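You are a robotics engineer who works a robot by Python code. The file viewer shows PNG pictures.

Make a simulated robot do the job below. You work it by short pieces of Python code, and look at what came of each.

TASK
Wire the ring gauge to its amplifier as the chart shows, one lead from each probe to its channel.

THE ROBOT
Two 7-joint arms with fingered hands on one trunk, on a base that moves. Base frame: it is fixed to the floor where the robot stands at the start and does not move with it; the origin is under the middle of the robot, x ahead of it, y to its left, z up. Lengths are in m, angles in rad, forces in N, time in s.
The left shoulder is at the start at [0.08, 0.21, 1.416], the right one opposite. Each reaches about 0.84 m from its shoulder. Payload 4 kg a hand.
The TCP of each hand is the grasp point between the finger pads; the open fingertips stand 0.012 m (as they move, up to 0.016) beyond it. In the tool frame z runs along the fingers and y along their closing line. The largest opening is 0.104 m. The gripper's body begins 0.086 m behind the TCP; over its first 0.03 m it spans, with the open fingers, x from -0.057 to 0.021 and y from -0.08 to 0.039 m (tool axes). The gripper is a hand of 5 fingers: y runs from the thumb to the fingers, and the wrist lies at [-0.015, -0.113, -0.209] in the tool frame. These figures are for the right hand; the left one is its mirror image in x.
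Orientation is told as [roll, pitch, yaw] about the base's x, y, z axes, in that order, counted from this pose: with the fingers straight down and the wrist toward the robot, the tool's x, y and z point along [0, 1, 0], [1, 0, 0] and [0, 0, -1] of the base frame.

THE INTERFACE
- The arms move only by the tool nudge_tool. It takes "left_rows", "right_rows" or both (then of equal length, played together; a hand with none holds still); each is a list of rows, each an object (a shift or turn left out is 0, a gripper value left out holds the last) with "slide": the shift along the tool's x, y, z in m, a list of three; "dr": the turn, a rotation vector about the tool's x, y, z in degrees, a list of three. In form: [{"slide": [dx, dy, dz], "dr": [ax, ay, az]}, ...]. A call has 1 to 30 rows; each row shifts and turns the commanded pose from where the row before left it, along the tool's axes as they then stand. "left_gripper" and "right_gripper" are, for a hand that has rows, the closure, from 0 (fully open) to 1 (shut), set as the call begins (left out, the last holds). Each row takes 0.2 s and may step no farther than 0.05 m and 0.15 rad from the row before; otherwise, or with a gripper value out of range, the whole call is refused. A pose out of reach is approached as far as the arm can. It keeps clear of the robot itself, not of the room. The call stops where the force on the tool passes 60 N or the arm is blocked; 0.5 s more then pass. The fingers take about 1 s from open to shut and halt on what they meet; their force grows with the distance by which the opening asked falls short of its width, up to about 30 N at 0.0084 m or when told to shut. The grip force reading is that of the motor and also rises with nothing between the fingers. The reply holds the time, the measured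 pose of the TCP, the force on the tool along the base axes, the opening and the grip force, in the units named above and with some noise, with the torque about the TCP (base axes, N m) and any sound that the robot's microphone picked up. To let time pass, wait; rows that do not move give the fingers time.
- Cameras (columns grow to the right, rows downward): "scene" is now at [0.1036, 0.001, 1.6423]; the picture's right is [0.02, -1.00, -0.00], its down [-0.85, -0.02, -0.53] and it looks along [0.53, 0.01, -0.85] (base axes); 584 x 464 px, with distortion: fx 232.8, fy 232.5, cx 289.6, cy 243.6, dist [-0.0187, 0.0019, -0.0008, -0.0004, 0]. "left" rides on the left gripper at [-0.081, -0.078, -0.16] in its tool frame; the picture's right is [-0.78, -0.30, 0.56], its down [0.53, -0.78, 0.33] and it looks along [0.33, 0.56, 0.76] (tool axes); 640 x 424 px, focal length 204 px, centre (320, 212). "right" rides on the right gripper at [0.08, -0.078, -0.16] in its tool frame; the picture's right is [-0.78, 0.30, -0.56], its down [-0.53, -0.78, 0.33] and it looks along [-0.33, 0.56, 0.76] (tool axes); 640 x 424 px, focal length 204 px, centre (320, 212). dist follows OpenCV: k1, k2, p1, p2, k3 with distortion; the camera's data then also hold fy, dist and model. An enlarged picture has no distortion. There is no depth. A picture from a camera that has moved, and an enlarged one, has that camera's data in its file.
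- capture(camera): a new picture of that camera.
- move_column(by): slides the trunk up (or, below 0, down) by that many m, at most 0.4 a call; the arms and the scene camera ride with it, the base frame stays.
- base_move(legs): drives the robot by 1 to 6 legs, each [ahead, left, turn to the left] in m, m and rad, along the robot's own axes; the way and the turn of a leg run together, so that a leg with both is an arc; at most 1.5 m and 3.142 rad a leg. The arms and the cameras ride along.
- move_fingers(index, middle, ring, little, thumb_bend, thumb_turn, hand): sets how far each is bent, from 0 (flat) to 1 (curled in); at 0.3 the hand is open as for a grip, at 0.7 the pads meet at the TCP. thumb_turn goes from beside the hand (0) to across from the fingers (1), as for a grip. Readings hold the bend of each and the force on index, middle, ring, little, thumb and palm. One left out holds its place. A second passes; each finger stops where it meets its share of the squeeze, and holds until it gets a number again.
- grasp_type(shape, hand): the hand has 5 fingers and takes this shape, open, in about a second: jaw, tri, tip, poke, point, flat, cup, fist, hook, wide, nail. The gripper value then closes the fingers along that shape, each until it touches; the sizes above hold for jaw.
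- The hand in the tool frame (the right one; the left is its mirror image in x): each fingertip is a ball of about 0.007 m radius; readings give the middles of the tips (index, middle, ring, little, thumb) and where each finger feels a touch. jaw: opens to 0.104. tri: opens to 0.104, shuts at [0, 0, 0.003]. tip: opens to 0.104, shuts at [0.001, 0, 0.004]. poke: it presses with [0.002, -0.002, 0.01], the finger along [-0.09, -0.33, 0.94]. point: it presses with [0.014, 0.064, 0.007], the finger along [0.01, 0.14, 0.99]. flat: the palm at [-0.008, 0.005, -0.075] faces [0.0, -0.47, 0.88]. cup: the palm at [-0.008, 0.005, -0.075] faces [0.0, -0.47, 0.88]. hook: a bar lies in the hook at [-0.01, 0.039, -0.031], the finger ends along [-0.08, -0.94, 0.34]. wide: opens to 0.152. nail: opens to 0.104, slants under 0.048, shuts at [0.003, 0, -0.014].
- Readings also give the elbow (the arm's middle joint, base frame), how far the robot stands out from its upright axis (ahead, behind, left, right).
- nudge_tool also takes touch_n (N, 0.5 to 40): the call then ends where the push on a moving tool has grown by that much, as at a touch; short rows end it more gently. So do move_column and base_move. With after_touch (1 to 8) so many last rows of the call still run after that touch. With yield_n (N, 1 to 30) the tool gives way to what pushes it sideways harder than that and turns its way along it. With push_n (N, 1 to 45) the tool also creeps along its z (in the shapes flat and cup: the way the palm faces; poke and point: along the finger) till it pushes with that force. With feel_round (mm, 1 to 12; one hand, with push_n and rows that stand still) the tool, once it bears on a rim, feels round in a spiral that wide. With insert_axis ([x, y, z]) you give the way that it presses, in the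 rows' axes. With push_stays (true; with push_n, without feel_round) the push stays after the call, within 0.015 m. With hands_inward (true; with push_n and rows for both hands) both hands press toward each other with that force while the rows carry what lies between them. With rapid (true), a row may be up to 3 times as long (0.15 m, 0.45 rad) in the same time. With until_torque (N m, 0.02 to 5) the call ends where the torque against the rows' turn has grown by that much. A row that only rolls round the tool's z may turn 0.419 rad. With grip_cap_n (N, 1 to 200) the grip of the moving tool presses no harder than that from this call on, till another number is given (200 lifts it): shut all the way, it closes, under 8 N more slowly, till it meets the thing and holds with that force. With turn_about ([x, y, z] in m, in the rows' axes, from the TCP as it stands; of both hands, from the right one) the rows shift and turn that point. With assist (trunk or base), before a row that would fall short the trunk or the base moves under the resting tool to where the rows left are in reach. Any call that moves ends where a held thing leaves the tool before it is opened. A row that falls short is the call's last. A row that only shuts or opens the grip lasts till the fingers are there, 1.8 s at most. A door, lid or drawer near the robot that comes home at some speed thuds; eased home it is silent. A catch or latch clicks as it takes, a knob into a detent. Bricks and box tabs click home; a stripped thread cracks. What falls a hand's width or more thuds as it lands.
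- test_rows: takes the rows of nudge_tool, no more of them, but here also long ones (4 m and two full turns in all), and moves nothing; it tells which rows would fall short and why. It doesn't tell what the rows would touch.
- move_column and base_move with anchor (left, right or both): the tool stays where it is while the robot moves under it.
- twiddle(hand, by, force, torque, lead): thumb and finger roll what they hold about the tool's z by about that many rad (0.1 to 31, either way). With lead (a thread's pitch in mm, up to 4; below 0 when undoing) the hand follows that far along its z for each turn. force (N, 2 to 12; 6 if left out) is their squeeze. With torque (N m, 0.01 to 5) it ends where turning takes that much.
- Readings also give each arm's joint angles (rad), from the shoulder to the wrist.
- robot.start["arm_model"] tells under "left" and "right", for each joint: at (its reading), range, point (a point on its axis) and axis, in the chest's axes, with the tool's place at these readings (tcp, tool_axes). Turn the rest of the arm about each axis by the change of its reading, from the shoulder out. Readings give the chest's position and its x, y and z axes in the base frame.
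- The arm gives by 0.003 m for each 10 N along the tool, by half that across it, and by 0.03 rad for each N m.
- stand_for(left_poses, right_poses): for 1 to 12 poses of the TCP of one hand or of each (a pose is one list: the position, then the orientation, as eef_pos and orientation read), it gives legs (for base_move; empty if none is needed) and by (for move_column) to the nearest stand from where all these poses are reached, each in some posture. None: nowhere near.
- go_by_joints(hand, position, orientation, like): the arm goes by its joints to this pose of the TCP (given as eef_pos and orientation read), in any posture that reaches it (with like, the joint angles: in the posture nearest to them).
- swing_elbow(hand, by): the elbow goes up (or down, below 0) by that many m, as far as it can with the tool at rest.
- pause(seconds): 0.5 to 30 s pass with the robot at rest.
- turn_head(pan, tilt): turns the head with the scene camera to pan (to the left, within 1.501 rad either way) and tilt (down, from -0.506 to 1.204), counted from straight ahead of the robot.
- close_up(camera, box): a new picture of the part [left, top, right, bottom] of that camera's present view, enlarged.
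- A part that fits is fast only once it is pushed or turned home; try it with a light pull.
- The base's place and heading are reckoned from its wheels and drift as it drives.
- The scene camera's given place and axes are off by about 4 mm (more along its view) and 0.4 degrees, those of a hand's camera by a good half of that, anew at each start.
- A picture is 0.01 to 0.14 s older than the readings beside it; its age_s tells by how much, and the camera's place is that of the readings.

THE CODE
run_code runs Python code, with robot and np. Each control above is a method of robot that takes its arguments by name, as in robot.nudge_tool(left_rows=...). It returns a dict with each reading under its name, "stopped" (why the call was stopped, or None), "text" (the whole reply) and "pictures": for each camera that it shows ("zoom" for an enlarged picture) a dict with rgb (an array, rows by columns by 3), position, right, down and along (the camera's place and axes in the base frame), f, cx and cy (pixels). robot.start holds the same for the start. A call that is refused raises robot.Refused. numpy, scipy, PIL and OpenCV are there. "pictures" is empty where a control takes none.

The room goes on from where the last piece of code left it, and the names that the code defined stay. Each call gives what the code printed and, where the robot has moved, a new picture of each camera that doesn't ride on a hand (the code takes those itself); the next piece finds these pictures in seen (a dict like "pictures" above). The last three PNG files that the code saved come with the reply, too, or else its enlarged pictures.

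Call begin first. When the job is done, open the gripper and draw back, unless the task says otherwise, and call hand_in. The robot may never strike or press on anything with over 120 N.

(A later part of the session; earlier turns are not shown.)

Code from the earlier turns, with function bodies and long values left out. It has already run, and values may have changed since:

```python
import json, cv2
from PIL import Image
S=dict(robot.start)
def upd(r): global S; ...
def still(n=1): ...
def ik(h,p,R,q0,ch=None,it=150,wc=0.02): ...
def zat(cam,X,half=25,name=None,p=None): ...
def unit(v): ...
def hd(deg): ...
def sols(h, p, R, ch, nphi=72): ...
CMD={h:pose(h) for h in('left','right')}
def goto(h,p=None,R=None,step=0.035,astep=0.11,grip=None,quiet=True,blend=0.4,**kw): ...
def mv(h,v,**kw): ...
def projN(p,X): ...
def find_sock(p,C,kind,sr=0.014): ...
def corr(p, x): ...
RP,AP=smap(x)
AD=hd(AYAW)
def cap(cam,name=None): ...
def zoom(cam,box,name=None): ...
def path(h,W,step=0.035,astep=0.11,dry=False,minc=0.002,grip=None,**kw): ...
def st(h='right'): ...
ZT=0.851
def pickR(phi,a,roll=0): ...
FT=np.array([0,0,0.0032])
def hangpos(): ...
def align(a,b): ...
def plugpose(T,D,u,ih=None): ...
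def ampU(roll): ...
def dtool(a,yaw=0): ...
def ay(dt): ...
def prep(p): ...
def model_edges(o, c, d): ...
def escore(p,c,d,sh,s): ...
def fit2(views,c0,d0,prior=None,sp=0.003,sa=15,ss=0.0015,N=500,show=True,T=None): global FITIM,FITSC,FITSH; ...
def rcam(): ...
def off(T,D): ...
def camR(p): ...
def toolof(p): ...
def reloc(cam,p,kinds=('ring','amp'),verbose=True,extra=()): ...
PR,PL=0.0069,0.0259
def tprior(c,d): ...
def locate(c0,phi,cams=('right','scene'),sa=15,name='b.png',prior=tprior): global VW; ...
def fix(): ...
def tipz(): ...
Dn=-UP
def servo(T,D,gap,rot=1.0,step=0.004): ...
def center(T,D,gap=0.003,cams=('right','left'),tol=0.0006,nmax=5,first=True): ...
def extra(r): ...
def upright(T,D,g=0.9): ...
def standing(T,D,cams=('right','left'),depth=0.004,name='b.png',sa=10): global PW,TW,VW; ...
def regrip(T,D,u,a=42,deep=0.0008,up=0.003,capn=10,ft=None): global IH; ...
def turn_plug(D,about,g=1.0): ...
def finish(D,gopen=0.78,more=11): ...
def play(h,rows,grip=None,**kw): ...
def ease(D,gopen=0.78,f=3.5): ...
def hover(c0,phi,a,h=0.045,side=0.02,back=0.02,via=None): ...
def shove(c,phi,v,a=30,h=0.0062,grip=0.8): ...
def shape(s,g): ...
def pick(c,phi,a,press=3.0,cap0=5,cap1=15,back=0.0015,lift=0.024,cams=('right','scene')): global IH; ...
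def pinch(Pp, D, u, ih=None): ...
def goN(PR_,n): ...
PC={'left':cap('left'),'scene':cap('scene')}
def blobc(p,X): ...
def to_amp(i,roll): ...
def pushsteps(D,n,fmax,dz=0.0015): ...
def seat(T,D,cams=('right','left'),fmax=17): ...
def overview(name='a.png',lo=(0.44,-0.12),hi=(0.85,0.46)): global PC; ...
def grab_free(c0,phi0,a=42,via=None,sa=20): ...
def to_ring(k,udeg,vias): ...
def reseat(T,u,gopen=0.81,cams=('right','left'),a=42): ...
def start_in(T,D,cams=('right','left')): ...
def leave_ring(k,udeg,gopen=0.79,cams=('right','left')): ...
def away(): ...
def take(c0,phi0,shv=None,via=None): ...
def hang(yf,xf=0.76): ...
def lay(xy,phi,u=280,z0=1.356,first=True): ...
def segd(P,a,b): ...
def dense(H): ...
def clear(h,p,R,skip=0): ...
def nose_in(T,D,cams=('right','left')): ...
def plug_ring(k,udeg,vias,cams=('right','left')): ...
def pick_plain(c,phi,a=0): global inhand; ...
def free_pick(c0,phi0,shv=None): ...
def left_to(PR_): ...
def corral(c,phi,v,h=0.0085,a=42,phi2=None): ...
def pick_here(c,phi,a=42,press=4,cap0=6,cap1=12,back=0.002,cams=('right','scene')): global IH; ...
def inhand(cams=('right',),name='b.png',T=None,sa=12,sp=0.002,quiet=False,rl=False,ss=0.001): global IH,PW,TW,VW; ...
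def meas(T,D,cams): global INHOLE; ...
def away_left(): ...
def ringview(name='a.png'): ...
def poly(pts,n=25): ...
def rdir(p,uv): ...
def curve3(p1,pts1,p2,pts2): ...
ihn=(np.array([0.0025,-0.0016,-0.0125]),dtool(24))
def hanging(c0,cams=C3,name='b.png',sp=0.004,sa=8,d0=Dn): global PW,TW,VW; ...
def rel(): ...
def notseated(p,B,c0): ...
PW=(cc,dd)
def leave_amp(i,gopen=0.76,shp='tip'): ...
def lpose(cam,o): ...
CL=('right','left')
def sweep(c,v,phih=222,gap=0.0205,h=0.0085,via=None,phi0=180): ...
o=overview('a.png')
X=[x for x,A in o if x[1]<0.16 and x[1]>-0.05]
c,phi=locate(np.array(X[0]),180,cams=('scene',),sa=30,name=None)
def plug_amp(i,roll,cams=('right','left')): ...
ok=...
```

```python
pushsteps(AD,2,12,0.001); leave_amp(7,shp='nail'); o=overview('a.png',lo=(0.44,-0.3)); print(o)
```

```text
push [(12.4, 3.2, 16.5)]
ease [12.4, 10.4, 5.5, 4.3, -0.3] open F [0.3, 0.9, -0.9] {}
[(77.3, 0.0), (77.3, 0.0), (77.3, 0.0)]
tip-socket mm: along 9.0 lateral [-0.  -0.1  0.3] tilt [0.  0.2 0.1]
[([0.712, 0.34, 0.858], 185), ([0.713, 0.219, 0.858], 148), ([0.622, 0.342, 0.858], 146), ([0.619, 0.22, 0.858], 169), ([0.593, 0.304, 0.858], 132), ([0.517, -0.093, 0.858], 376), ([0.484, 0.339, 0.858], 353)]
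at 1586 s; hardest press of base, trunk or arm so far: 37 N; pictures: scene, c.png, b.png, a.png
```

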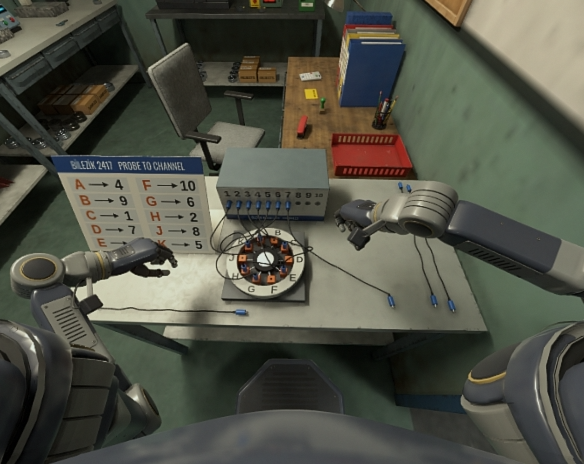

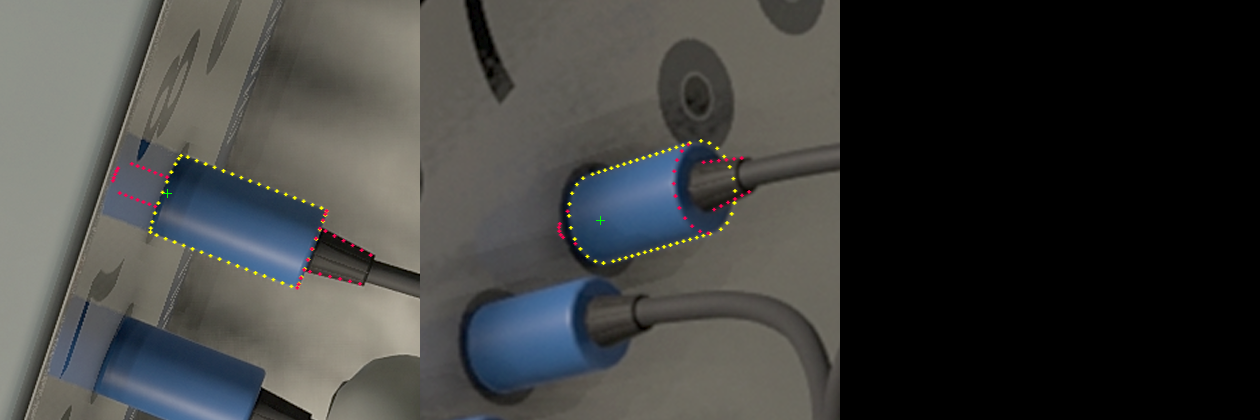

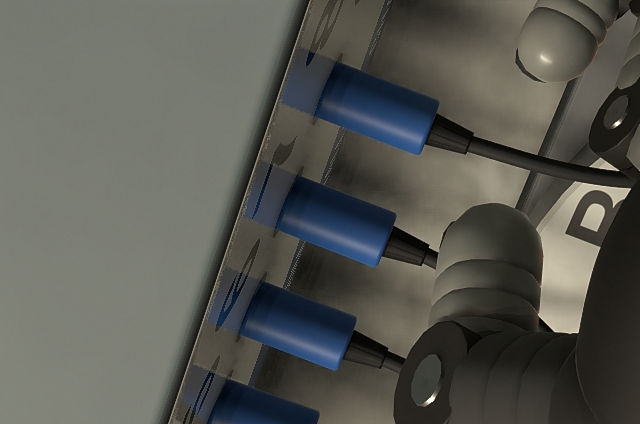

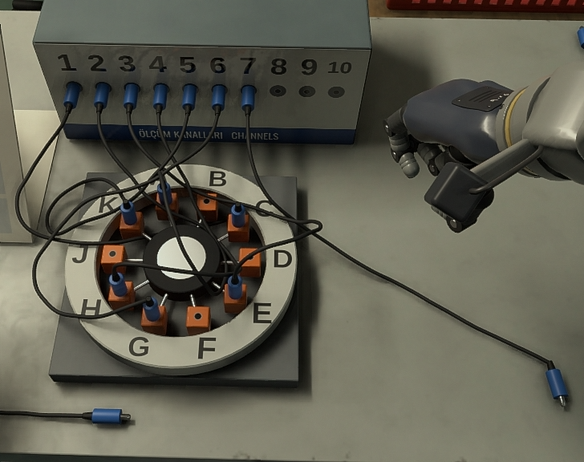

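```python
PC['scene']=cap('scene'); PC['left']=cap('left')
a=corr(zat('scene',[0.65,0.19,0.93],26,'a.png',PC['scene']),reloc('scene',PC['scene'])[0]); b=corr(zat('left',[0.65,0.18,0.95],50,'b.png',PC['left']),reloc('left',PC['left'])[0]); c_=zat('right',[0.65,0.19,0.93],90,'c.png',rcam())
```

```text
scene reloc ['B', 'F', 'J', 8, 9, 10] [ 0.1 -0.3  0.5  0.  -0.3 -0.5] maxres 0.2
left reloc ['D', 'F', 'J', 8, 9, 10] [-0.3  1.1  0.2 -0.1 -1.5 -1.3] maxres 0.1
at 1586 s; hardest press of base, trunk or arm so far: 37 N; pictures: a.png, b.png, c.png
```

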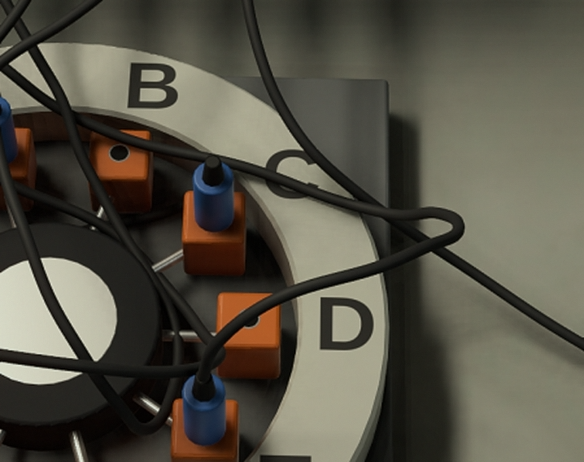

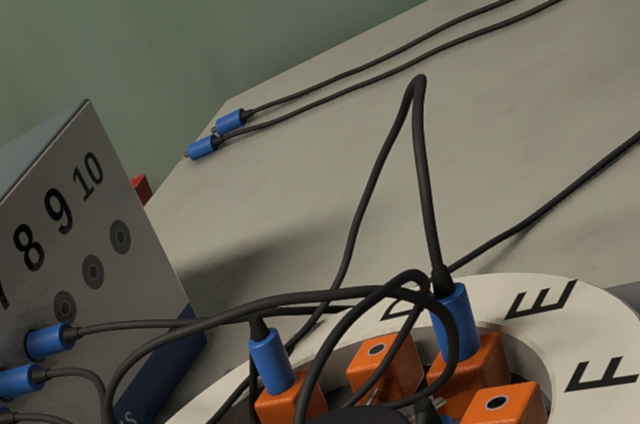

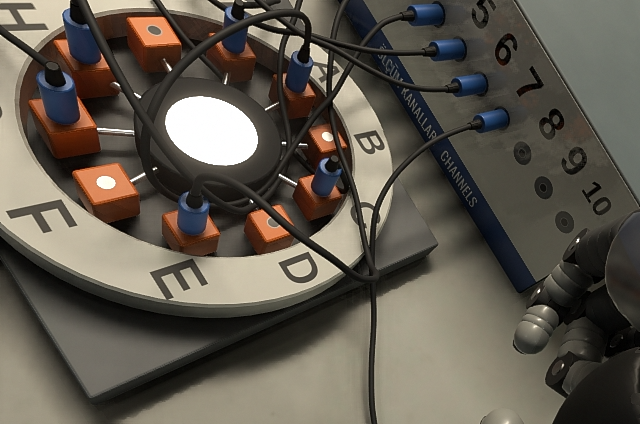

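```python
hs=[(205,370),(215,345),(240,320),(280,298),(330,282),(380,265),(420,247),(450,236),(460,225),(440,213),(390,213),(340,200),(280,180),(230,162),(170,146),(120,135),(70,112)]
hl=[(441,268),(432,230),(424,180),(418,120),(419,88),(420,77),(410,92),(400,120),(375,175),(355,230),(338,280),(318,315),(290,345),(250,380),(215,420)]
hr=[(197,182),(205,178),(230,185),(260,205),(300,237),(340,265),(368,279),(376,275),(366,240),(352,200),(340,150),(332,100),(334,60)]
_=curve3(a,hs,b,hl); print(); _=curve3(a,hs,c_,hr)
iht=(np.array([0.001,-0.0015,0.003]),dtool(42)); sh=S['right_shape']
for shp,ih in (('nail',ihn),('tip',iht)):
    S['right_shape']=shp
    for k in 'DB': print(shp,k,[(u_,round(min(clear('right',*plugpose(RP[k]+0.009*Dn,Dn,hd(u_),ih)).values())*1000)) for u_ in range(130,300,10)])
S['right_shape']=sh
```

```text
(205, 370) [[0.592, 0.218, 0.939]]
(215, 345) [[0.593, 0.214, 0.954]]
(240, 320) [[0.594, 0.207, 0.967]]
(280, 298) [[0.598, 0.195, 0.975]]
(330, 282) [[0.603, 0.18, 0.975]]
(380, 265) [[0.608, 0.164, 0.978]]
(420, 247) [[0.62, 0.151, 0.968]]
(450, 236) [[0.63, 0.141, 0.957]]
(460, 225) [[0.641, 0.136, 0.947]]
(440, 213) [[0.66, 0.14, 0.924]]
(390, 213) [[0.671, 0.156, 0.905]]
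(340, 200) [[0.682, 0.172, 0.898]]
(280, 180) [[0.69, 0.194, 0.897]]
(230, 162) [[0.697, 0.211, 0.898]]
(170, 146) []
(120, 135) []
(70, 112) []

(205, 370) []
(215, 345) [[0.595, 0.214, 0.951]]
(240, 320) [[0.601, 0.207, 0.956]]
(280, 298) [[0.651, 0.193, 0.882]]
(330, 282) [[0.633, 0.178, 0.924]]
(380, 265) [[0.621, 0.163, 0.956]]
(420, 247) [[0.633, 0.149, 0.947]]
(450, 236) [[0.623, 0.142, 0.969]]
(460, 225) [[0.635, 0.137, 0.956]]
(440, 213) [[0.657, 0.141, 0.929]]
(390, 213) [[0.679, 0.155, 0.893]]
(340, 200) [[0.686, 0.172, 0.891]]
(280, 180) [[0.681, 0.194, 0.911]]
(230, 162) [[0.686, 0.211, 0.915]]
(170, 146) [[0.696, 0.232, 0.91]]
(120, 135) [[0.712, 0.251, 0.893]]
(70, 112) [[0.717, 0.269, 0.9]]
nail D [(130, -14), (140, -11), (150, -5), (160, -1), (170, -1), (180, -5), (190, -7), (200, -10), (210, -11), (220, -12), (230, -14), (240, -8), (250, -4), (260, 2), (270, 2), (280, -7), (290, -40)]
nail B [(130, -24), (140, -24), (150, -24), (160, -24), (170, -24), (180, -24), (190, -21), (200, -15), (210, -11), (220, -6), (230, -1), (240, -1), (250, -4), (260, -18), (270, -52), (280, -55), (290, -55)]
tip D [(130, -8), (140, -2), (150, 4), (160, 8), (170, 4), (180, 1), (190, -3), (200, -8), (210, -11), (220, -12), (230, -12), (240, -8), (250, -2), (260, 4), (270, 7), (280, 1), (290, -5)]
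tip B [(130, -9), (140, -12), (150, -11), (160, -13), (170, -14), (180, -16), (190, -15), (200, -9), (210, -4), (220, 3), (230, 8), (240, 5), (250, 2), (260, -3), (270, -7), (280, -22), (290, -28)]
at 1586 s; hardest press of base, trunk or arm so far: 37 N; pictures: none, as the robot has not moved
```

```python
shape('tip',0.79); fix()
hover([0.517,-0.093,0.858],190,42,side=-0.03,h=0.05,via=[([0.57,-0.04,0.98],[0,0,1.2])])
c,phi=locate([0.517,-0.093,0.858],190,name='a.png',sa=20)
ok=pick(c,phi,42,press=3,cap0=6,cap1=8,back=0.0); print(ok); rel(); st()
```

```text
plug [ 0.5171 -0.0923  0.8574] phi 184.9 dz 0.015 [(78.3, 0.0), (78.3, 0.0), (78.3, 0.0)] [[-1.2, -0.9]]
STOPPED: stopped in row 6 (right hand): the force on the tool changed by as much as was asked; the commanded pose now lies on the row's line, as far along as the tool got
down [1.0, -0.9, 3.5] [0.0, 0.0, 0.0, 0.1, 3.5, 0.0] [7.3, 9.0]
shut [0.6, -0.7, 4.6] [3.6, 0.0, 0.0, 0.0, 6.3, 0.0] 0.0147
held [2.1, 0.0, 0.1, 0.0, 2.0, 0.0] 0.0128
in tool [-1.  -0.4  5.7] a,yaw [41.4 -3.7] [(65.0, 0.0), (65.0, 0.0), (65.0, 0.1)] shift [[-1.0, -1.7]]
True
deep -2.9 along -0.5 side -0.1 a,yaw [41.4 -3.7]
right p=[ 0.5207 -0.0945  0.8842] o=[ 0.73  -0.003  1.657] F=[-0.3, -0.1, -0.1] M=[-0.02, 0.01, 0.02] gap=0.0128 gf=3.3 ff=[2.1, 0.0, 0.1, 0.0, 2.0, 0.0] t=1602.0 
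   q [0.929, 1.136, -1.876, 0.918, 2.051, -1.747, -1.414] elbow [0.4166, -0.242, 1.1739]
at 1602 s; hardest press of base, trunk or arm so far: 37 N; pictures: scene, a.png, b.png
```

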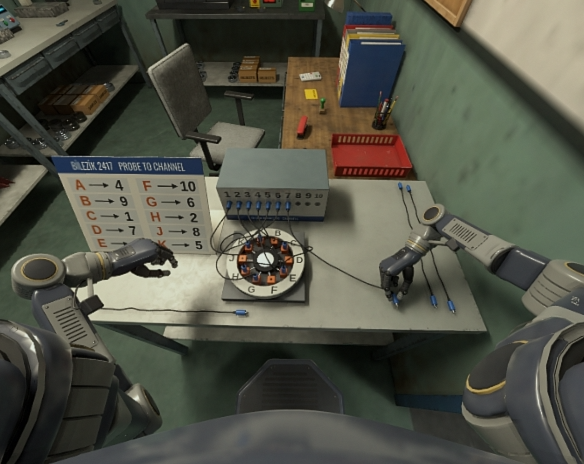

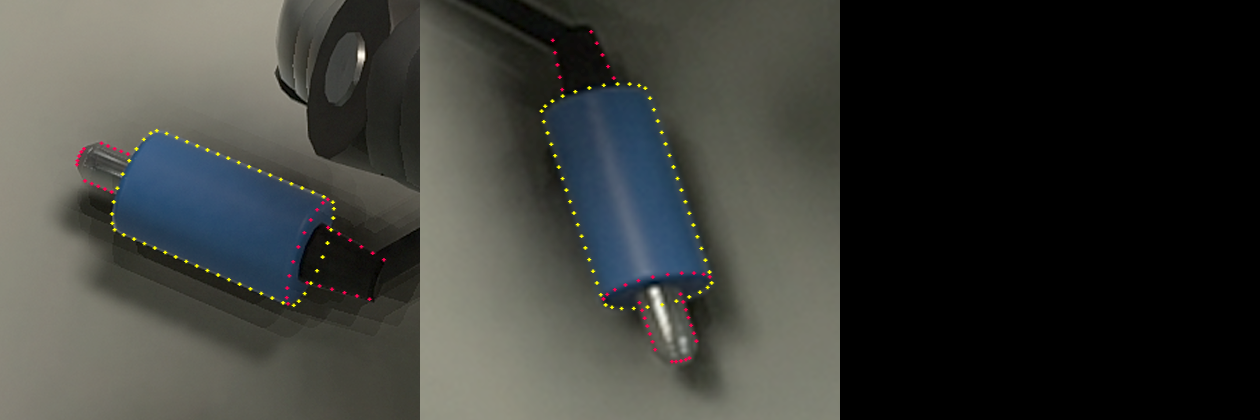

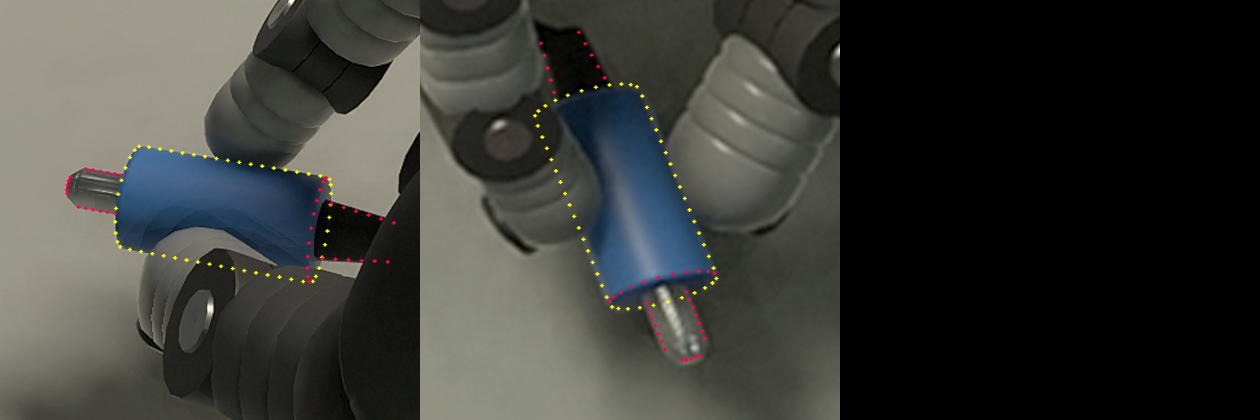

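```python
play('right',still(1),grip=1.0,grip_cap_n=10); print(S['right_finger forces'],S['right_finger_gap'])
PC['scene']=cap('scene'); a=corr(zat('scene',[0.813,0.085,0.93],22,'a.png',PC['scene']),reloc('scene',PC['scene'])[0])
for z in (0.86,0.9,0.95,1.01): print(z,projN(a,np.array([AP[10][0]-0.0006,0.082,z])).round(0))
b=corr(zat('left',[0.813,0.085,0.93],36,'b.png',PC['left']),reloc('left',PC['left'])[0])
for z in (0.86,0.9,0.95,1.01): print(z,projN(b,np.array([AP[10][0]-0.0006,0.082,z])).round(0))
```

```text
[3.2, 0.0, 0.0, 0.1, 3.5, 0.0] 0.0112
scene reloc ['B', 'F', 'J', 8, 9, 10] [ 0.1 -0.2  0.6  0.  -0.4 -0.4] maxres 0.1
0.86 [277. 372.]
0.9 [292. 296.]
0.95 [312. 191.]
1.01 [340.  49.]
left reloc ['D', 'F', 'J', 8, 9, 10] [-0.4  1.1  0.2 -0.1 -1.3 -1.3] maxres 0.2
0.86 [394. 341.]
0.9 [357. 265.]
0.95 [305. 159.]
1.01 [235.  15.]
at 1603 s; hardest press of base, trunk or arm so far: 37 N; pictures: scene, a.png, b.png
```

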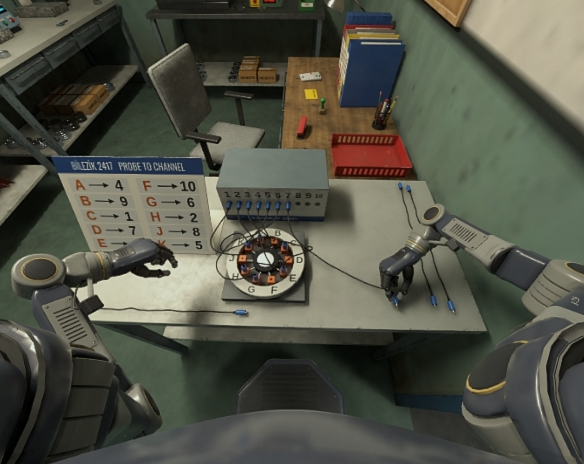

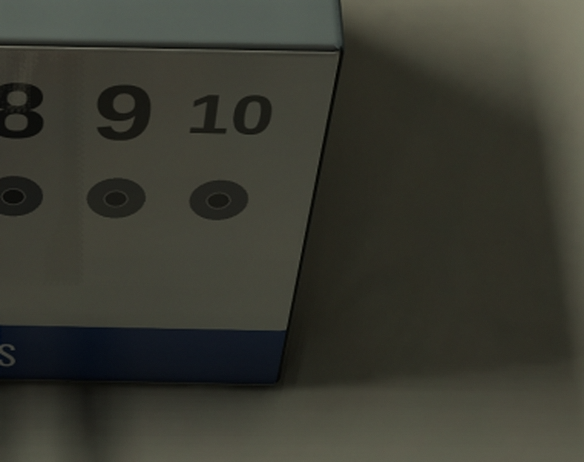

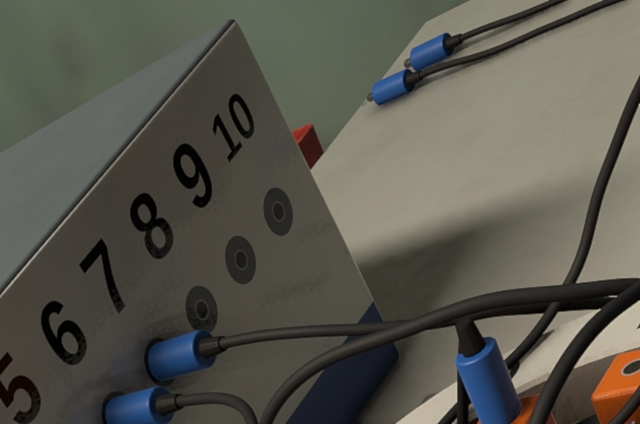

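```python
CORN=np.array([0.8138,0.0812,0.90]); uC=hd(223.7); CMD['right']=TW; P,R=CMD['right']
W=[(P+[0.0,0,0.03],R),([0.60,-0.10,0.93],R),plugpose([0.69,-0.06,0.94],[-0.7,-0.2,-0.7],[-0.7,-0.2,0.7]),plugpose(CORN+uC*0.05+[0,0,0.01],Dn,uC),plugpose(CORN+uC*0.016,Dn,uC)]
if path('right',W,dry=True):
    path('right',W,step=0.018,astep=0.07); play('right',still(1)); PC['left']=cap('left')
    inhand(('right','left'),sa=8,rl=True); rel(); e=PW[0]-CORN; print('from corner: along u %.1f, across %.1f'%(e@uC*1000,e@hd(133.7)*1000),PW[1].round(3)); st(); z=zoom('scene',[230,150,430,310],'a.png')
```

```text
every row is in reach {'table': 0.025, 'chart': 0.348, 'wall': 0.135, 'ring': 0.078, 'cab': 0.214, 'chart2': 0.345, 'chart3': 0.353, 'amp': 0.016, 'plugs': 0.111}
in tool [-0.8 -0.8  5.5] a,yaw [40.3 -2.5] [(65.1, 0.0), (65.1, 0.0), (65.0, 0.0)] shift [[-0.4, -0.7]]
deep -2.7 along 0.3 side -0.1 a,yaw [40.3 -2.5]
from corner: along u 16.2, across 3.8 [-0.033  0.001 -0.999]
right p=[0.7958 0.0696 0.9253] o=[-0.844 -0.069  2.335] F=[0.2, -0.2, -0.5] M=[-0.01, 0.03, 0.0] gap=0.0114 gf=5.2 ff=[3.5, 0.0, 0.1, 0.1, 3.6, 0.0] t=1611.6 
   q [0.518, 1.077, -1.328, 0.578, 2.187, -1.388, -2.824] elbow [0.4841, -0.1565, 1.1431]
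at 1612 s; hardest press of base, trunk or arm so far: 37 N; pictures: scene, b.png, a.png
```

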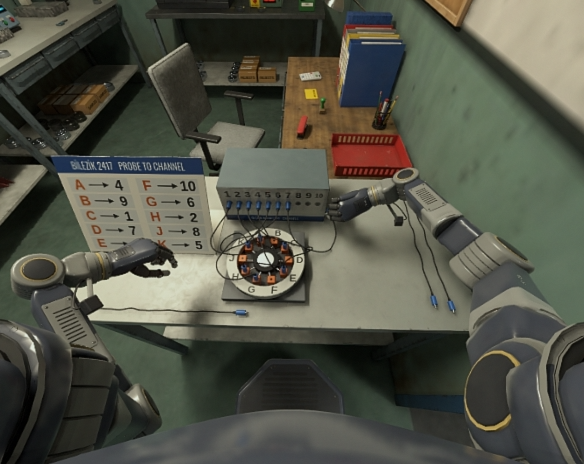

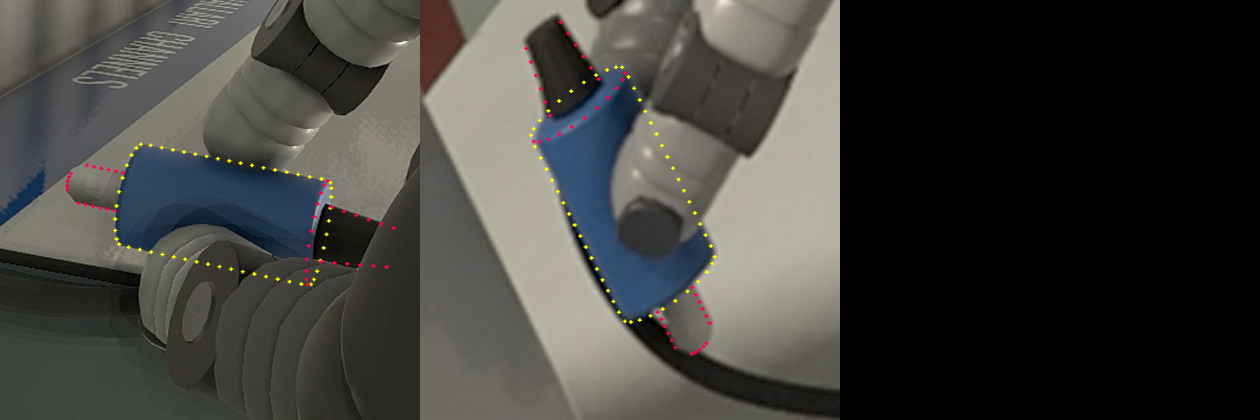

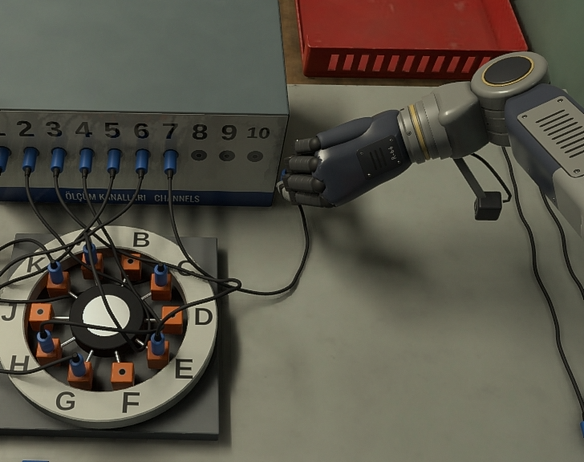

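```python
def deepen(target=0.0006,cams=('right','left'),cap_=4):
    e=PW[0]-CORN; ac=hd(133.7); CMD['right']=TW
    mv('right',-ac*(e@ac)-uC*(e@uC-PR-0.002),step=0.003,blend=0); play('right',still(1),grip=1.0,grip_cap_n=cap_)
    inhand(cams,sa=6,rl=True,quiet=True,name=None); e=PW[0]-CORN; print('gap %.1f across %.1f'%((e@uC-PR)*1000,e@ac*1000)); mv('right',-ac*(e@ac)*0.8,blend=0)
    dp=rel()[0]
    for i in range(12):
        mv('right',-uC*(0.0025 if i==0 else 0.0012 if dp<target-0.0015 else 0.0008),step=0.001,blend=0)
        inhand(cams,sa=6,sp=0.0015,rl=False,quiet=True); dp=rel()[0]; F=np.array(S['right_contact_force']); print('   F',(F@uC).round(1),S['right_finger forces'],S['right_finger_gap'])
        if dp>target or F@uC>12: break
    mv('right',uC*0.012,step=0.002,blend=0); play('right',still(1),grip=1.0,grip_cap_n=12); inhand(cams,sa=6,sp=0.0015,rl=True); print(S['right_finger forces'],S['right_finger_gap']); return rel()
deepen()
```

```text
gap 1.2 across -0.8
deep -2.0 along -0.6 side -0.6 a,yaw [40.6 -3.9]
deep -0.6 along -0.7 side -0.7 a,yaw [41.2 -4.1]
   F 2.6 [3.3, 0.0, 0.0, 0.0, 3.1, 0.0] 0.0114
deep -0.6 along -0.5 side -1.1 a,yaw [40.9 -4.4]
   F 3.4 [3.8, 0.0, 0.1, 0.1, 3.7, 0.0] 0.0109
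deep -0.6 along -0.3 side -1.1 a,yaw [41.  -4.5]
   F 4.8 [4.6, 0.0, 0.1, 0.0, 3.8, 0.0] 0.0098
deep -1.2 along -0.2 side -0.5 a,yaw [41.4 -2. ]
   F 5.2 [5.1, 0.1, 0.0, 0.0, 4.5, 0.1] 0.0102
deep -1.0 along -0.1 side -0.4 a,yaw [41.2 -2. ]
   F 5.6 [5.7, 0.0, 0.0, 0.0, 4.6, 0.1] 0.0102
deep -1.4 along 0.0 side 0.1 a,yaw [41.3 -1.4]
   F 6.4 [5.1, 0.0, 0.0, 0.0, 5.9, 0.0] 0.0103
deep -1.1 along 0.7 side -0.0 a,yaw [40.9 -0.9]
   F 8.7 [5.5, 0.0, 0.0, 0.1, 6.3, 0.0] 0.0106
deep 3.7 along 0.0 side -0.0 a,yaw [38.1  1.5]
   F 3.0 [2.8, 0.0, 0.1, 0.0, 4.8, 0.1] 0.0103
in tool [ 2.4 -0.4  1.2] a,yaw [37.6 -5.3] [(65.9, 0.0), (65.9, 0.0), (65.9, 0.0)] shift [[-1.0, 0.2]]
[4.8, 0.0, 0.0, 0.0, 4.8, 0.0] 0.0091
deep 3.1 along 0.1 side 0.1 a,yaw [37.6 -5.3]
at 1621 s; hardest press of base, trunk or arm so far: 37 N; pictures: scene, b.png
```

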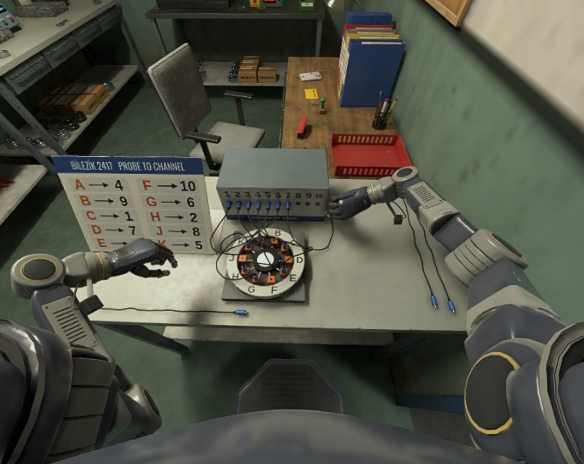

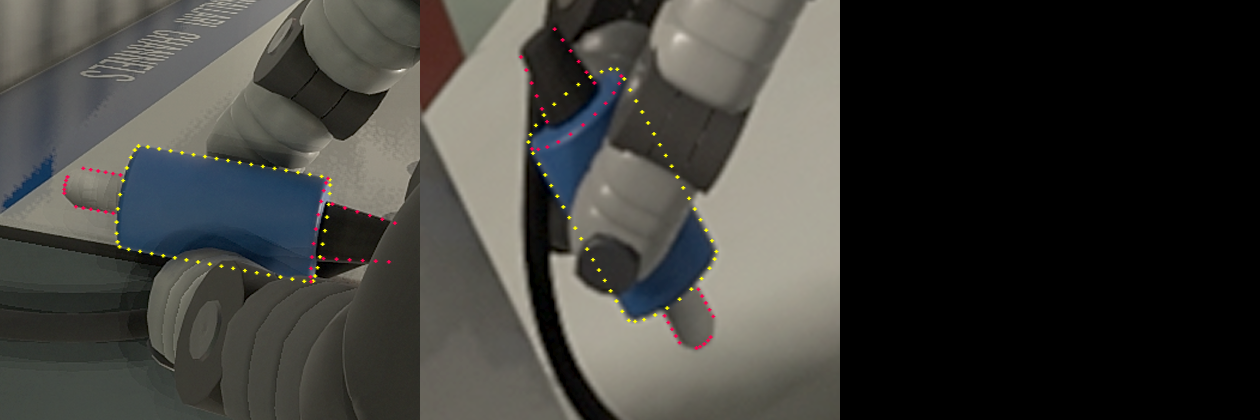

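```python
T=RP['D']
for u_ in (258,265,272):
    p,R=plugpose(T+0.009*Dn,Dn,hd(u_)); ss=sols('right',p,R,None); q,err,pts=ik('right',p,R,S['right_joint angles'])
    print(u_,{k:round(v,3) for k,v in clear('right',p,R).items() if v<0.035},'wrist',(p+R@[-0.015,-0.113,-0.209]).round(2),'near',q.round(2),round(err,4),pts[3].round(2))
    for q,pts in ss: print('     ',q.round(2).tolist(),pts[3].round(2).tolist())
CMD['right']=TW
W=[plugpose([0.77,0.04,0.93],Dn,hd(224)),plugpose([0.70,0.08,1.02],Dn,hd(235)),plugpose(T+[0,0,0.11],Dn,hd(266)),plugpose(T+[0,0,0.02],Dn,hd(266)),plugpose(T-[0,0,0.012],Dn,hd(266))]
path('right',W,dry=True)
```

```text
258 {'ring': 0.006, 'plugs': 0.003} wrist [0.72 0.03 1.04] near [ 0.37  0.8  -1.06  0.9   1.79 -1.67 -2.86] 0.0001 [ 0.45 -0.1   1.07]
      [0.37, 0.79, -1.05, 0.9, 1.78, -1.67, -2.86] [0.45, -0.1, 1.07]
      [0.37, 0.8, -1.07, 0.9, 1.79, -1.67, -2.86] [0.45, -0.1, 1.07]
      [0.37, 0.79, -1.06, 0.9, 1.78, -1.67, -2.86] [0.45, -0.1, 1.07]
265 {'ring': 0.006, 'amp': 0.031, 'plugs': 0.007} wrist [0.75 0.04 1.04] near [ 0.27  0.87 -1.06  0.76  1.81 -1.76 -2.96] 0.0001 [ 0.48 -0.09  1.09]
      [0.27, 0.87, -1.05, 0.76, 1.8, -1.76, -2.96] [0.48, -0.09, 1.09]
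      [0.28, 0.87, -1.07, 0.76, 1.81, -1.76, -2.97] [0.48, -0.09, 1.09]
      [0.27, 0.87, -1.05, 0.76, 1.8, -1.76, -2.96] [0.48, -0.09, 1.09]
272 {'ring': 0.006, 'amp': 0.008, 'plugs': 0.004} wrist [0.76 0.05 1.04] near [ 0.16  0.92 -0.98  0.61  1.75 -1.87 -2.98] 0.0288 [ 0.49 -0.06  1.1 ]
every row is in reach {'table': 0.048, 'chart': 0.227, 'wall': 0.177, 'ring': 0.003, 'cab': 0.229, 'chart2': 0.23, 'chart3': 0.24, 'amp': 0.013, 'plugs': 0.007}
at 1621 s; hardest press of base, trunk or arm so far: 37 N; pictures: scene
```

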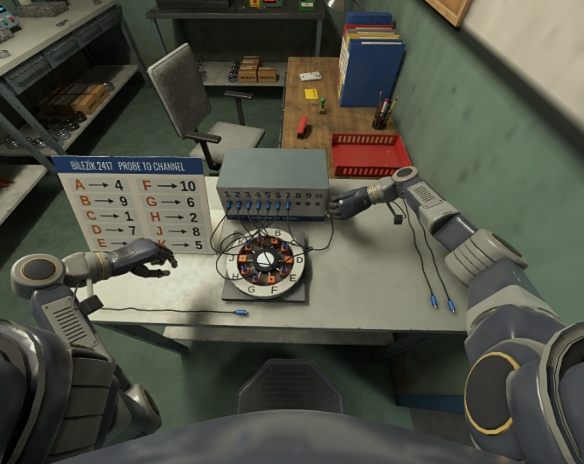

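```python
uD=hd(261)
W=[plugpose([0.77,0.04,0.93],Dn,hd(224)),plugpose([0.70,0.08,1.02],Dn,hd(235)),plugpose(T+[0,0.005,0.11],Dn,uD)]
path('right',W,step=0.018,astep=0.07); fix(); path('right',[plugpose(T+[0,0.003,0.05],Dn,uD)],step=0.008); play('right',still(1)); PC['left']=cap('left')
a=zat('scene',[0.65,0.17,0.94],34,'a.png',PC['scene']); b=zat('left',T+[0,0,0.04],50,'b.png',PC['left']); c_=zat('right',T+[0,0,0.04],110,'c.png',rcam()); st()
```

```text
right p=[0.6343 0.209  0.9702] o=[-0.917 -0.095  2.985] F=[-0.3, -0.3, -0.2] M=[-0.02, 0.02, 0.03] gap=0.009 gf=5.6 ff=[4.9, 0.1, 0.1, 0.1, 4.7, 0.1] t=1627.6 
   q [0.445, 1.044, -1.424, 1.007, 2.173, -1.567, -2.815] elbow [0.4907, -0.1424, 1.1377]
at 1628 s; hardest press of base, trunk or arm so far: 37 N; pictures: scene, a.png, b.png, c.png
```

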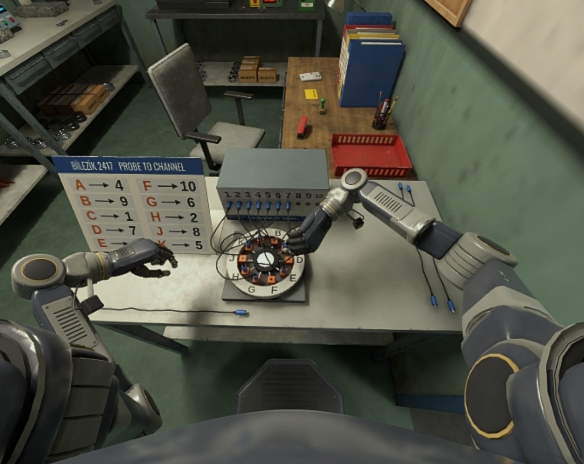

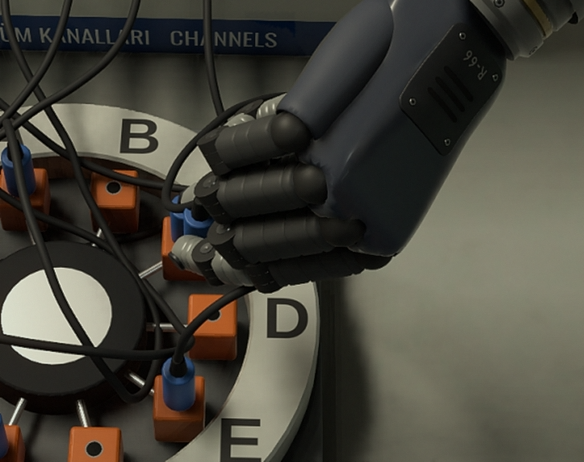

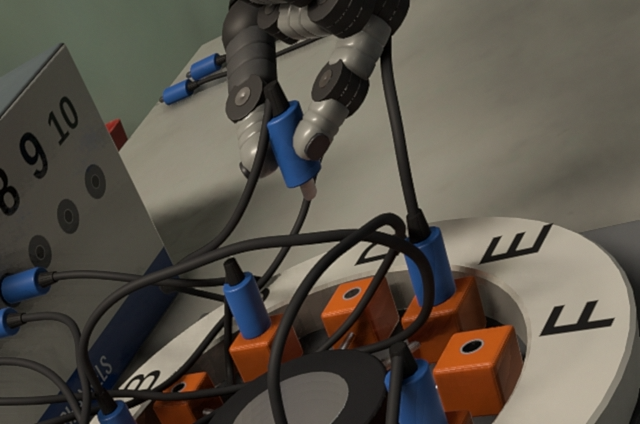

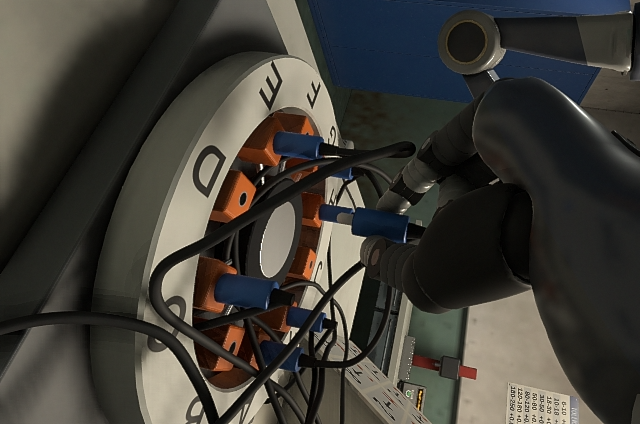

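```python
path('right',[plugpose(T+[0,0.0,0.012],Dn,uD)],step=0.005,touch_n=3); play('right',still(1)); print(S['right_contact_force'],S['right_finger forces']); PC['left']=cap('left')
inhand(CL,T=T,rl=True,sa=8); rel(); off(T,Dn)
a=zat('scene',[0.66,0.18,0.93],34,'a.png',PC['scene']); c_=zat('right',T+[0,0,0.02],80,'c.png',rcam()); st()
```

```text
[-0.4, -0.2, 0.5] [4.9, 0.0, 0.1, 0.0, 4.9, 0.1]
in tool [ 2.6 -0.1  1.6] a,yaw [37.5 -4.7] [(72.7, 0.0), (72.6, 0.0), (72.6, 0.0)] shift [[0.0, 1.0]]
deep 2.9 along 0.4 side 0.3 a,yaw [37.5 -4.7]
tip-socket mm: along -9.8 lateral [-2.   1.6  0. ] tilt [-0.7  0.2  0. ]
right p=[0.6347 0.2044 0.9329] o=[-0.92  -0.098  2.989] F=[-0.4, -0.2, 0.5] M=[-0.02, 0.0, -0.02] gap=0.009 gf=5.3 ff=[4.9, 0.0, 0.1, 0.0, 4.9, 0.1] t=1629.9 
   q [0.422, 0.997, -1.45, 0.913, 2.155, -1.564, -2.915] elbow [0.4873, -0.1325, 1.1248]
at 1630 s; hardest press of base, trunk or arm so far: 37 N; pictures: scene, b.png, a.png, c.png
```

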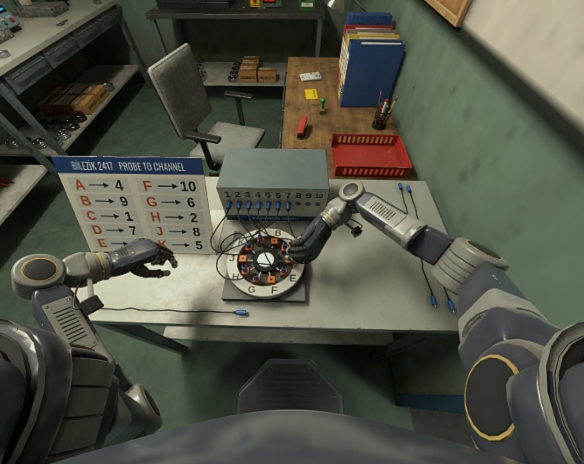

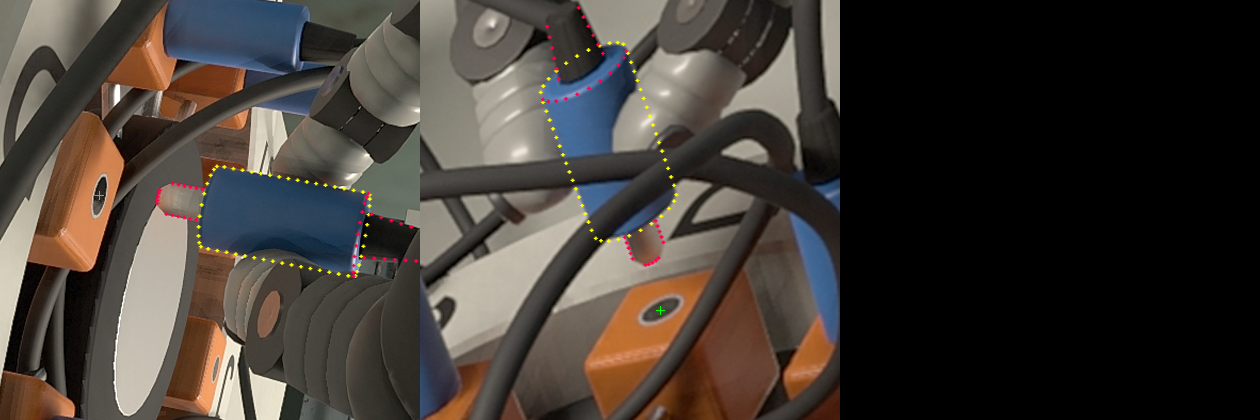

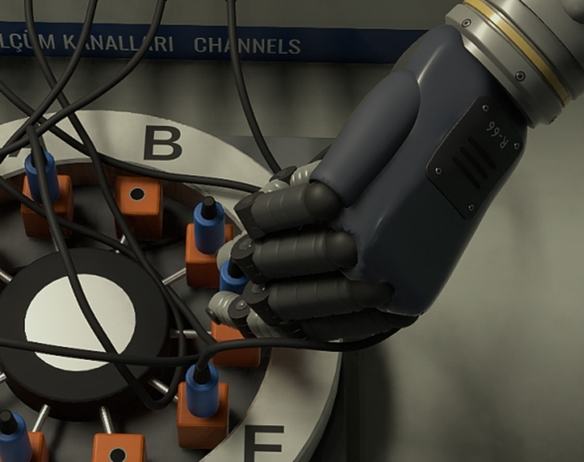

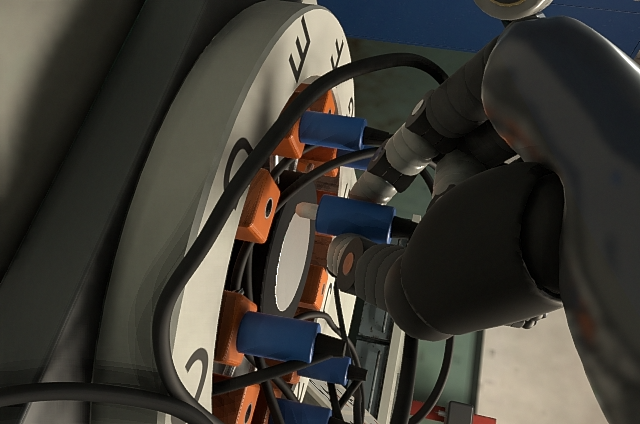

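```python
servo(T,Dn,0.004,step=0.004); ok=center(T,Dn,cams=CL); print(ok,S['right_joint angles'])
if ok:
    e=off(T,Dn); r=mv('right',Dn*(0.003-e@Dn),step=0.001,touch_n=3,blend=0,grip=1.0,grip_cap_n=12); print(S['right_contact_force'],S['right_finger forces'])
    print(meas(T,Dn,CL)); zr=zat('right',T+[0,0,0.012],26,'a.png',rcam()); st()
```

```text
tip-socket mm: along -4.8 lateral [-0.3 -1.3  0. ] tilt [ 0.5 -2.1  0. ]
tip-socket mm: along -2.3 lateral [ 0.7 -2.3  0. ] tilt [ 0.8 -2.9  0. ]
tip-socket mm: along -3.8 lateral [0.9 2.1 0. ] tilt [-0.8  2.   0. ]
tip-socket mm: along -3.1 lateral [-0.9  0.3  0. ] tilt [-0.5  1.3  0. ]
tip-socket mm: along -2.1 lateral [ 0.5 -1.3  0. ] tilt [-0.6  1.   0. ]
tip-socket mm: along -1.3 lateral [ 0.9 -1.2  0. ] tilt [-0.8  2.   0. ]
False [0.407, 0.974, -1.428, 0.853, 2.161, -1.59, -2.978]
at 1635 s; hardest press of base, trunk or arm so far: 37 N; pictures: scene, b.png
```

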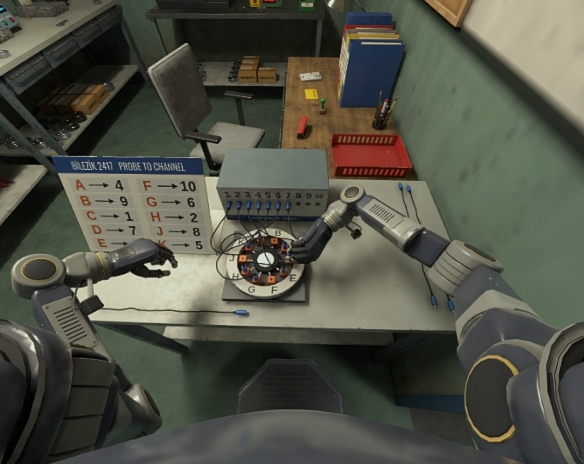

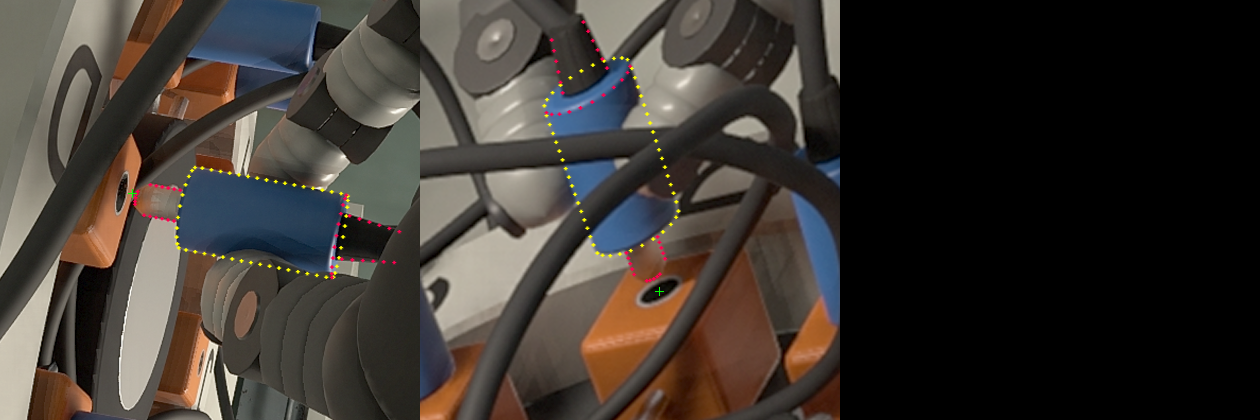

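```python
fix(); mv('right',[0,0,0.007],step=0.004,blend=0); r=upd(robot.swing_elbow(hand='right',by=-0.04)); print(r['stopped']); fix(); st()
for cam in CL:
    p=rcam() if cam=='right' else PC[cam]
    z=zat(cam,T+[0,0,0.012],36,None,p); uv,sc,rf,_=find_sock(z,T,'ring',0.007); print(cam,np.round(uv,1),round(sc,2),round(rf,4),projN(z,T).round(1))
    im=z['rgb'].copy(); cv2.drawMarker(im,tuple(np.round(uv).astype(int).tolist()),(0,255,0),cv2.MARKER_CROSS,7,1); Image.fromarray(im).save('a.png' if cam=='right' else 'b.png')
```

```text
None
right p=[0.6369 0.2032 0.9314] o=[-0.957 -0.108  2.992] F=[-1.8, -0.3, -1.1] M=[0.03, 0.01, 0.03] gap=0.009 gf=5.7 ff=[4.9, 0.0, 0.1, 0.1, 5.0, 0.0] t=1636.8 
   q [0.36, 0.845, -1.079, 0.878, 1.859, -1.723, -2.896] elbow [0.4655, -0.1055, 1.0852]
right [244.9 208.6] 0.52 0.0039 [244.6 208.5]
left [334.4 241.4] 1.0 0.004 [330.9 246. ]
at 1637 s; hardest press of base, trunk or arm so far: 37 N; pictures: scene, a.png, b.png
```

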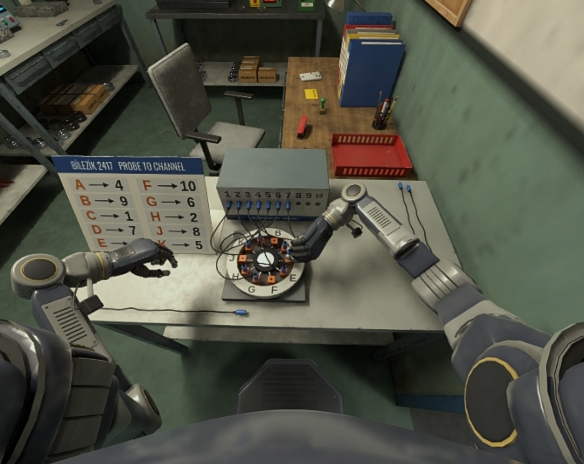

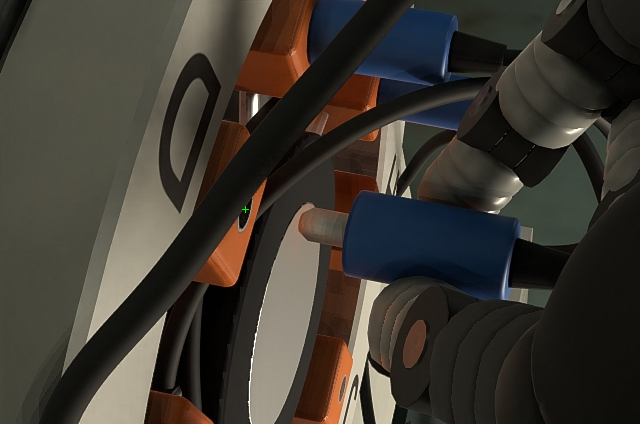

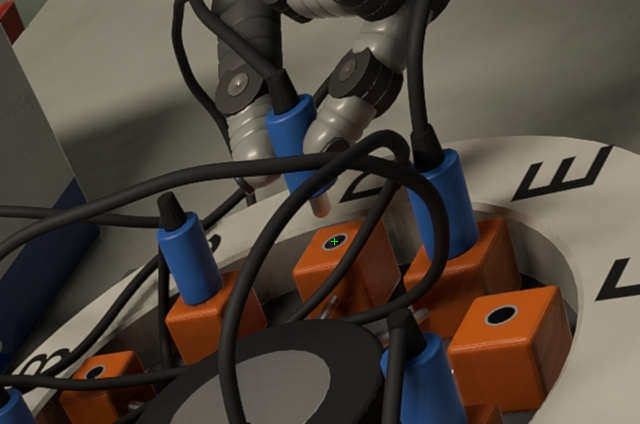

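```python
_reloc=reloc; ANCH={'T':None}
def anchor(T,cams,kind='ring',smin=0.45):
    ANCH['T']=T
    for cam in cams:
        p=rcam() if cam=='right' else PC[cam]
        z=zat(cam,T,39 if cam=='scene' else 36,None,p); uv,sc,rf,_=find_sock(z,T,kind,0.006); dist=(T-z['position'])@z['along']
        s=(projN(z,T)-uv)*dist/z['f']; good=sc>smin and abs(rf-(0.0038 if kind=='ring' else 0.0089))<0.0006 and np.linalg.norm(s)<0.004
        if good: ANCH[cam]=s[0]*z['right']+s[1]*z['down']
        elif cam not in ANCH: ANCH[cam]=np.zeros(3)
        print('anchor',cam,good,round(sc,2),(s*1000).round(1))
def reloc(cam,p,kinds=('ring','amp'),verbose=True,extra=()):
    if ANCH['T'] is None or cam not in ANCH: return _reloc(cam,p,kinds,verbose,extra)
    v=ANCH[cam]; return np.r_[v@p['right'],v@p['down'],v@p['along'],0,0,0],1
def unanchor(): ANCH.clear(); ANCH['T']=None
_corr=corr
anchor(T,CL); inhand(CL,T=T,rl=True,sa=6,sp=0.0015); rel(); off(T,Dn)
print('ANCH',{k:(np.round(v*1000,1) if k!='T' else '') for k,v in ANCH.items()})
```

```text
anchor right True 0.52 [-0.1 -0. ]
anchor left True 1.0 [-1.2  1.5]
in tool [2.4 0.1 2. ] a,yaw [36.9 -5. ] [(71.0, 0.0), (70.9, 0.0), (70.7, 0.0)] shift [[0.1, 0.7]]
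deep 2.4 along 0.5 side 0.5 a,yaw [36.9 -5. ]
tip-socket mm: along -9.5 lateral [0.4 0.2 0. ] tilt [-0.8  1.9  0. ]
ANCH {'T': '', 'right': array([-0. , -0. , -0.1]), 'left': array([ 0.6,  1.8, -0.2])}
at 1637 s; hardest press of base, trunk or arm so far: 37 N; pictures: b.png
```

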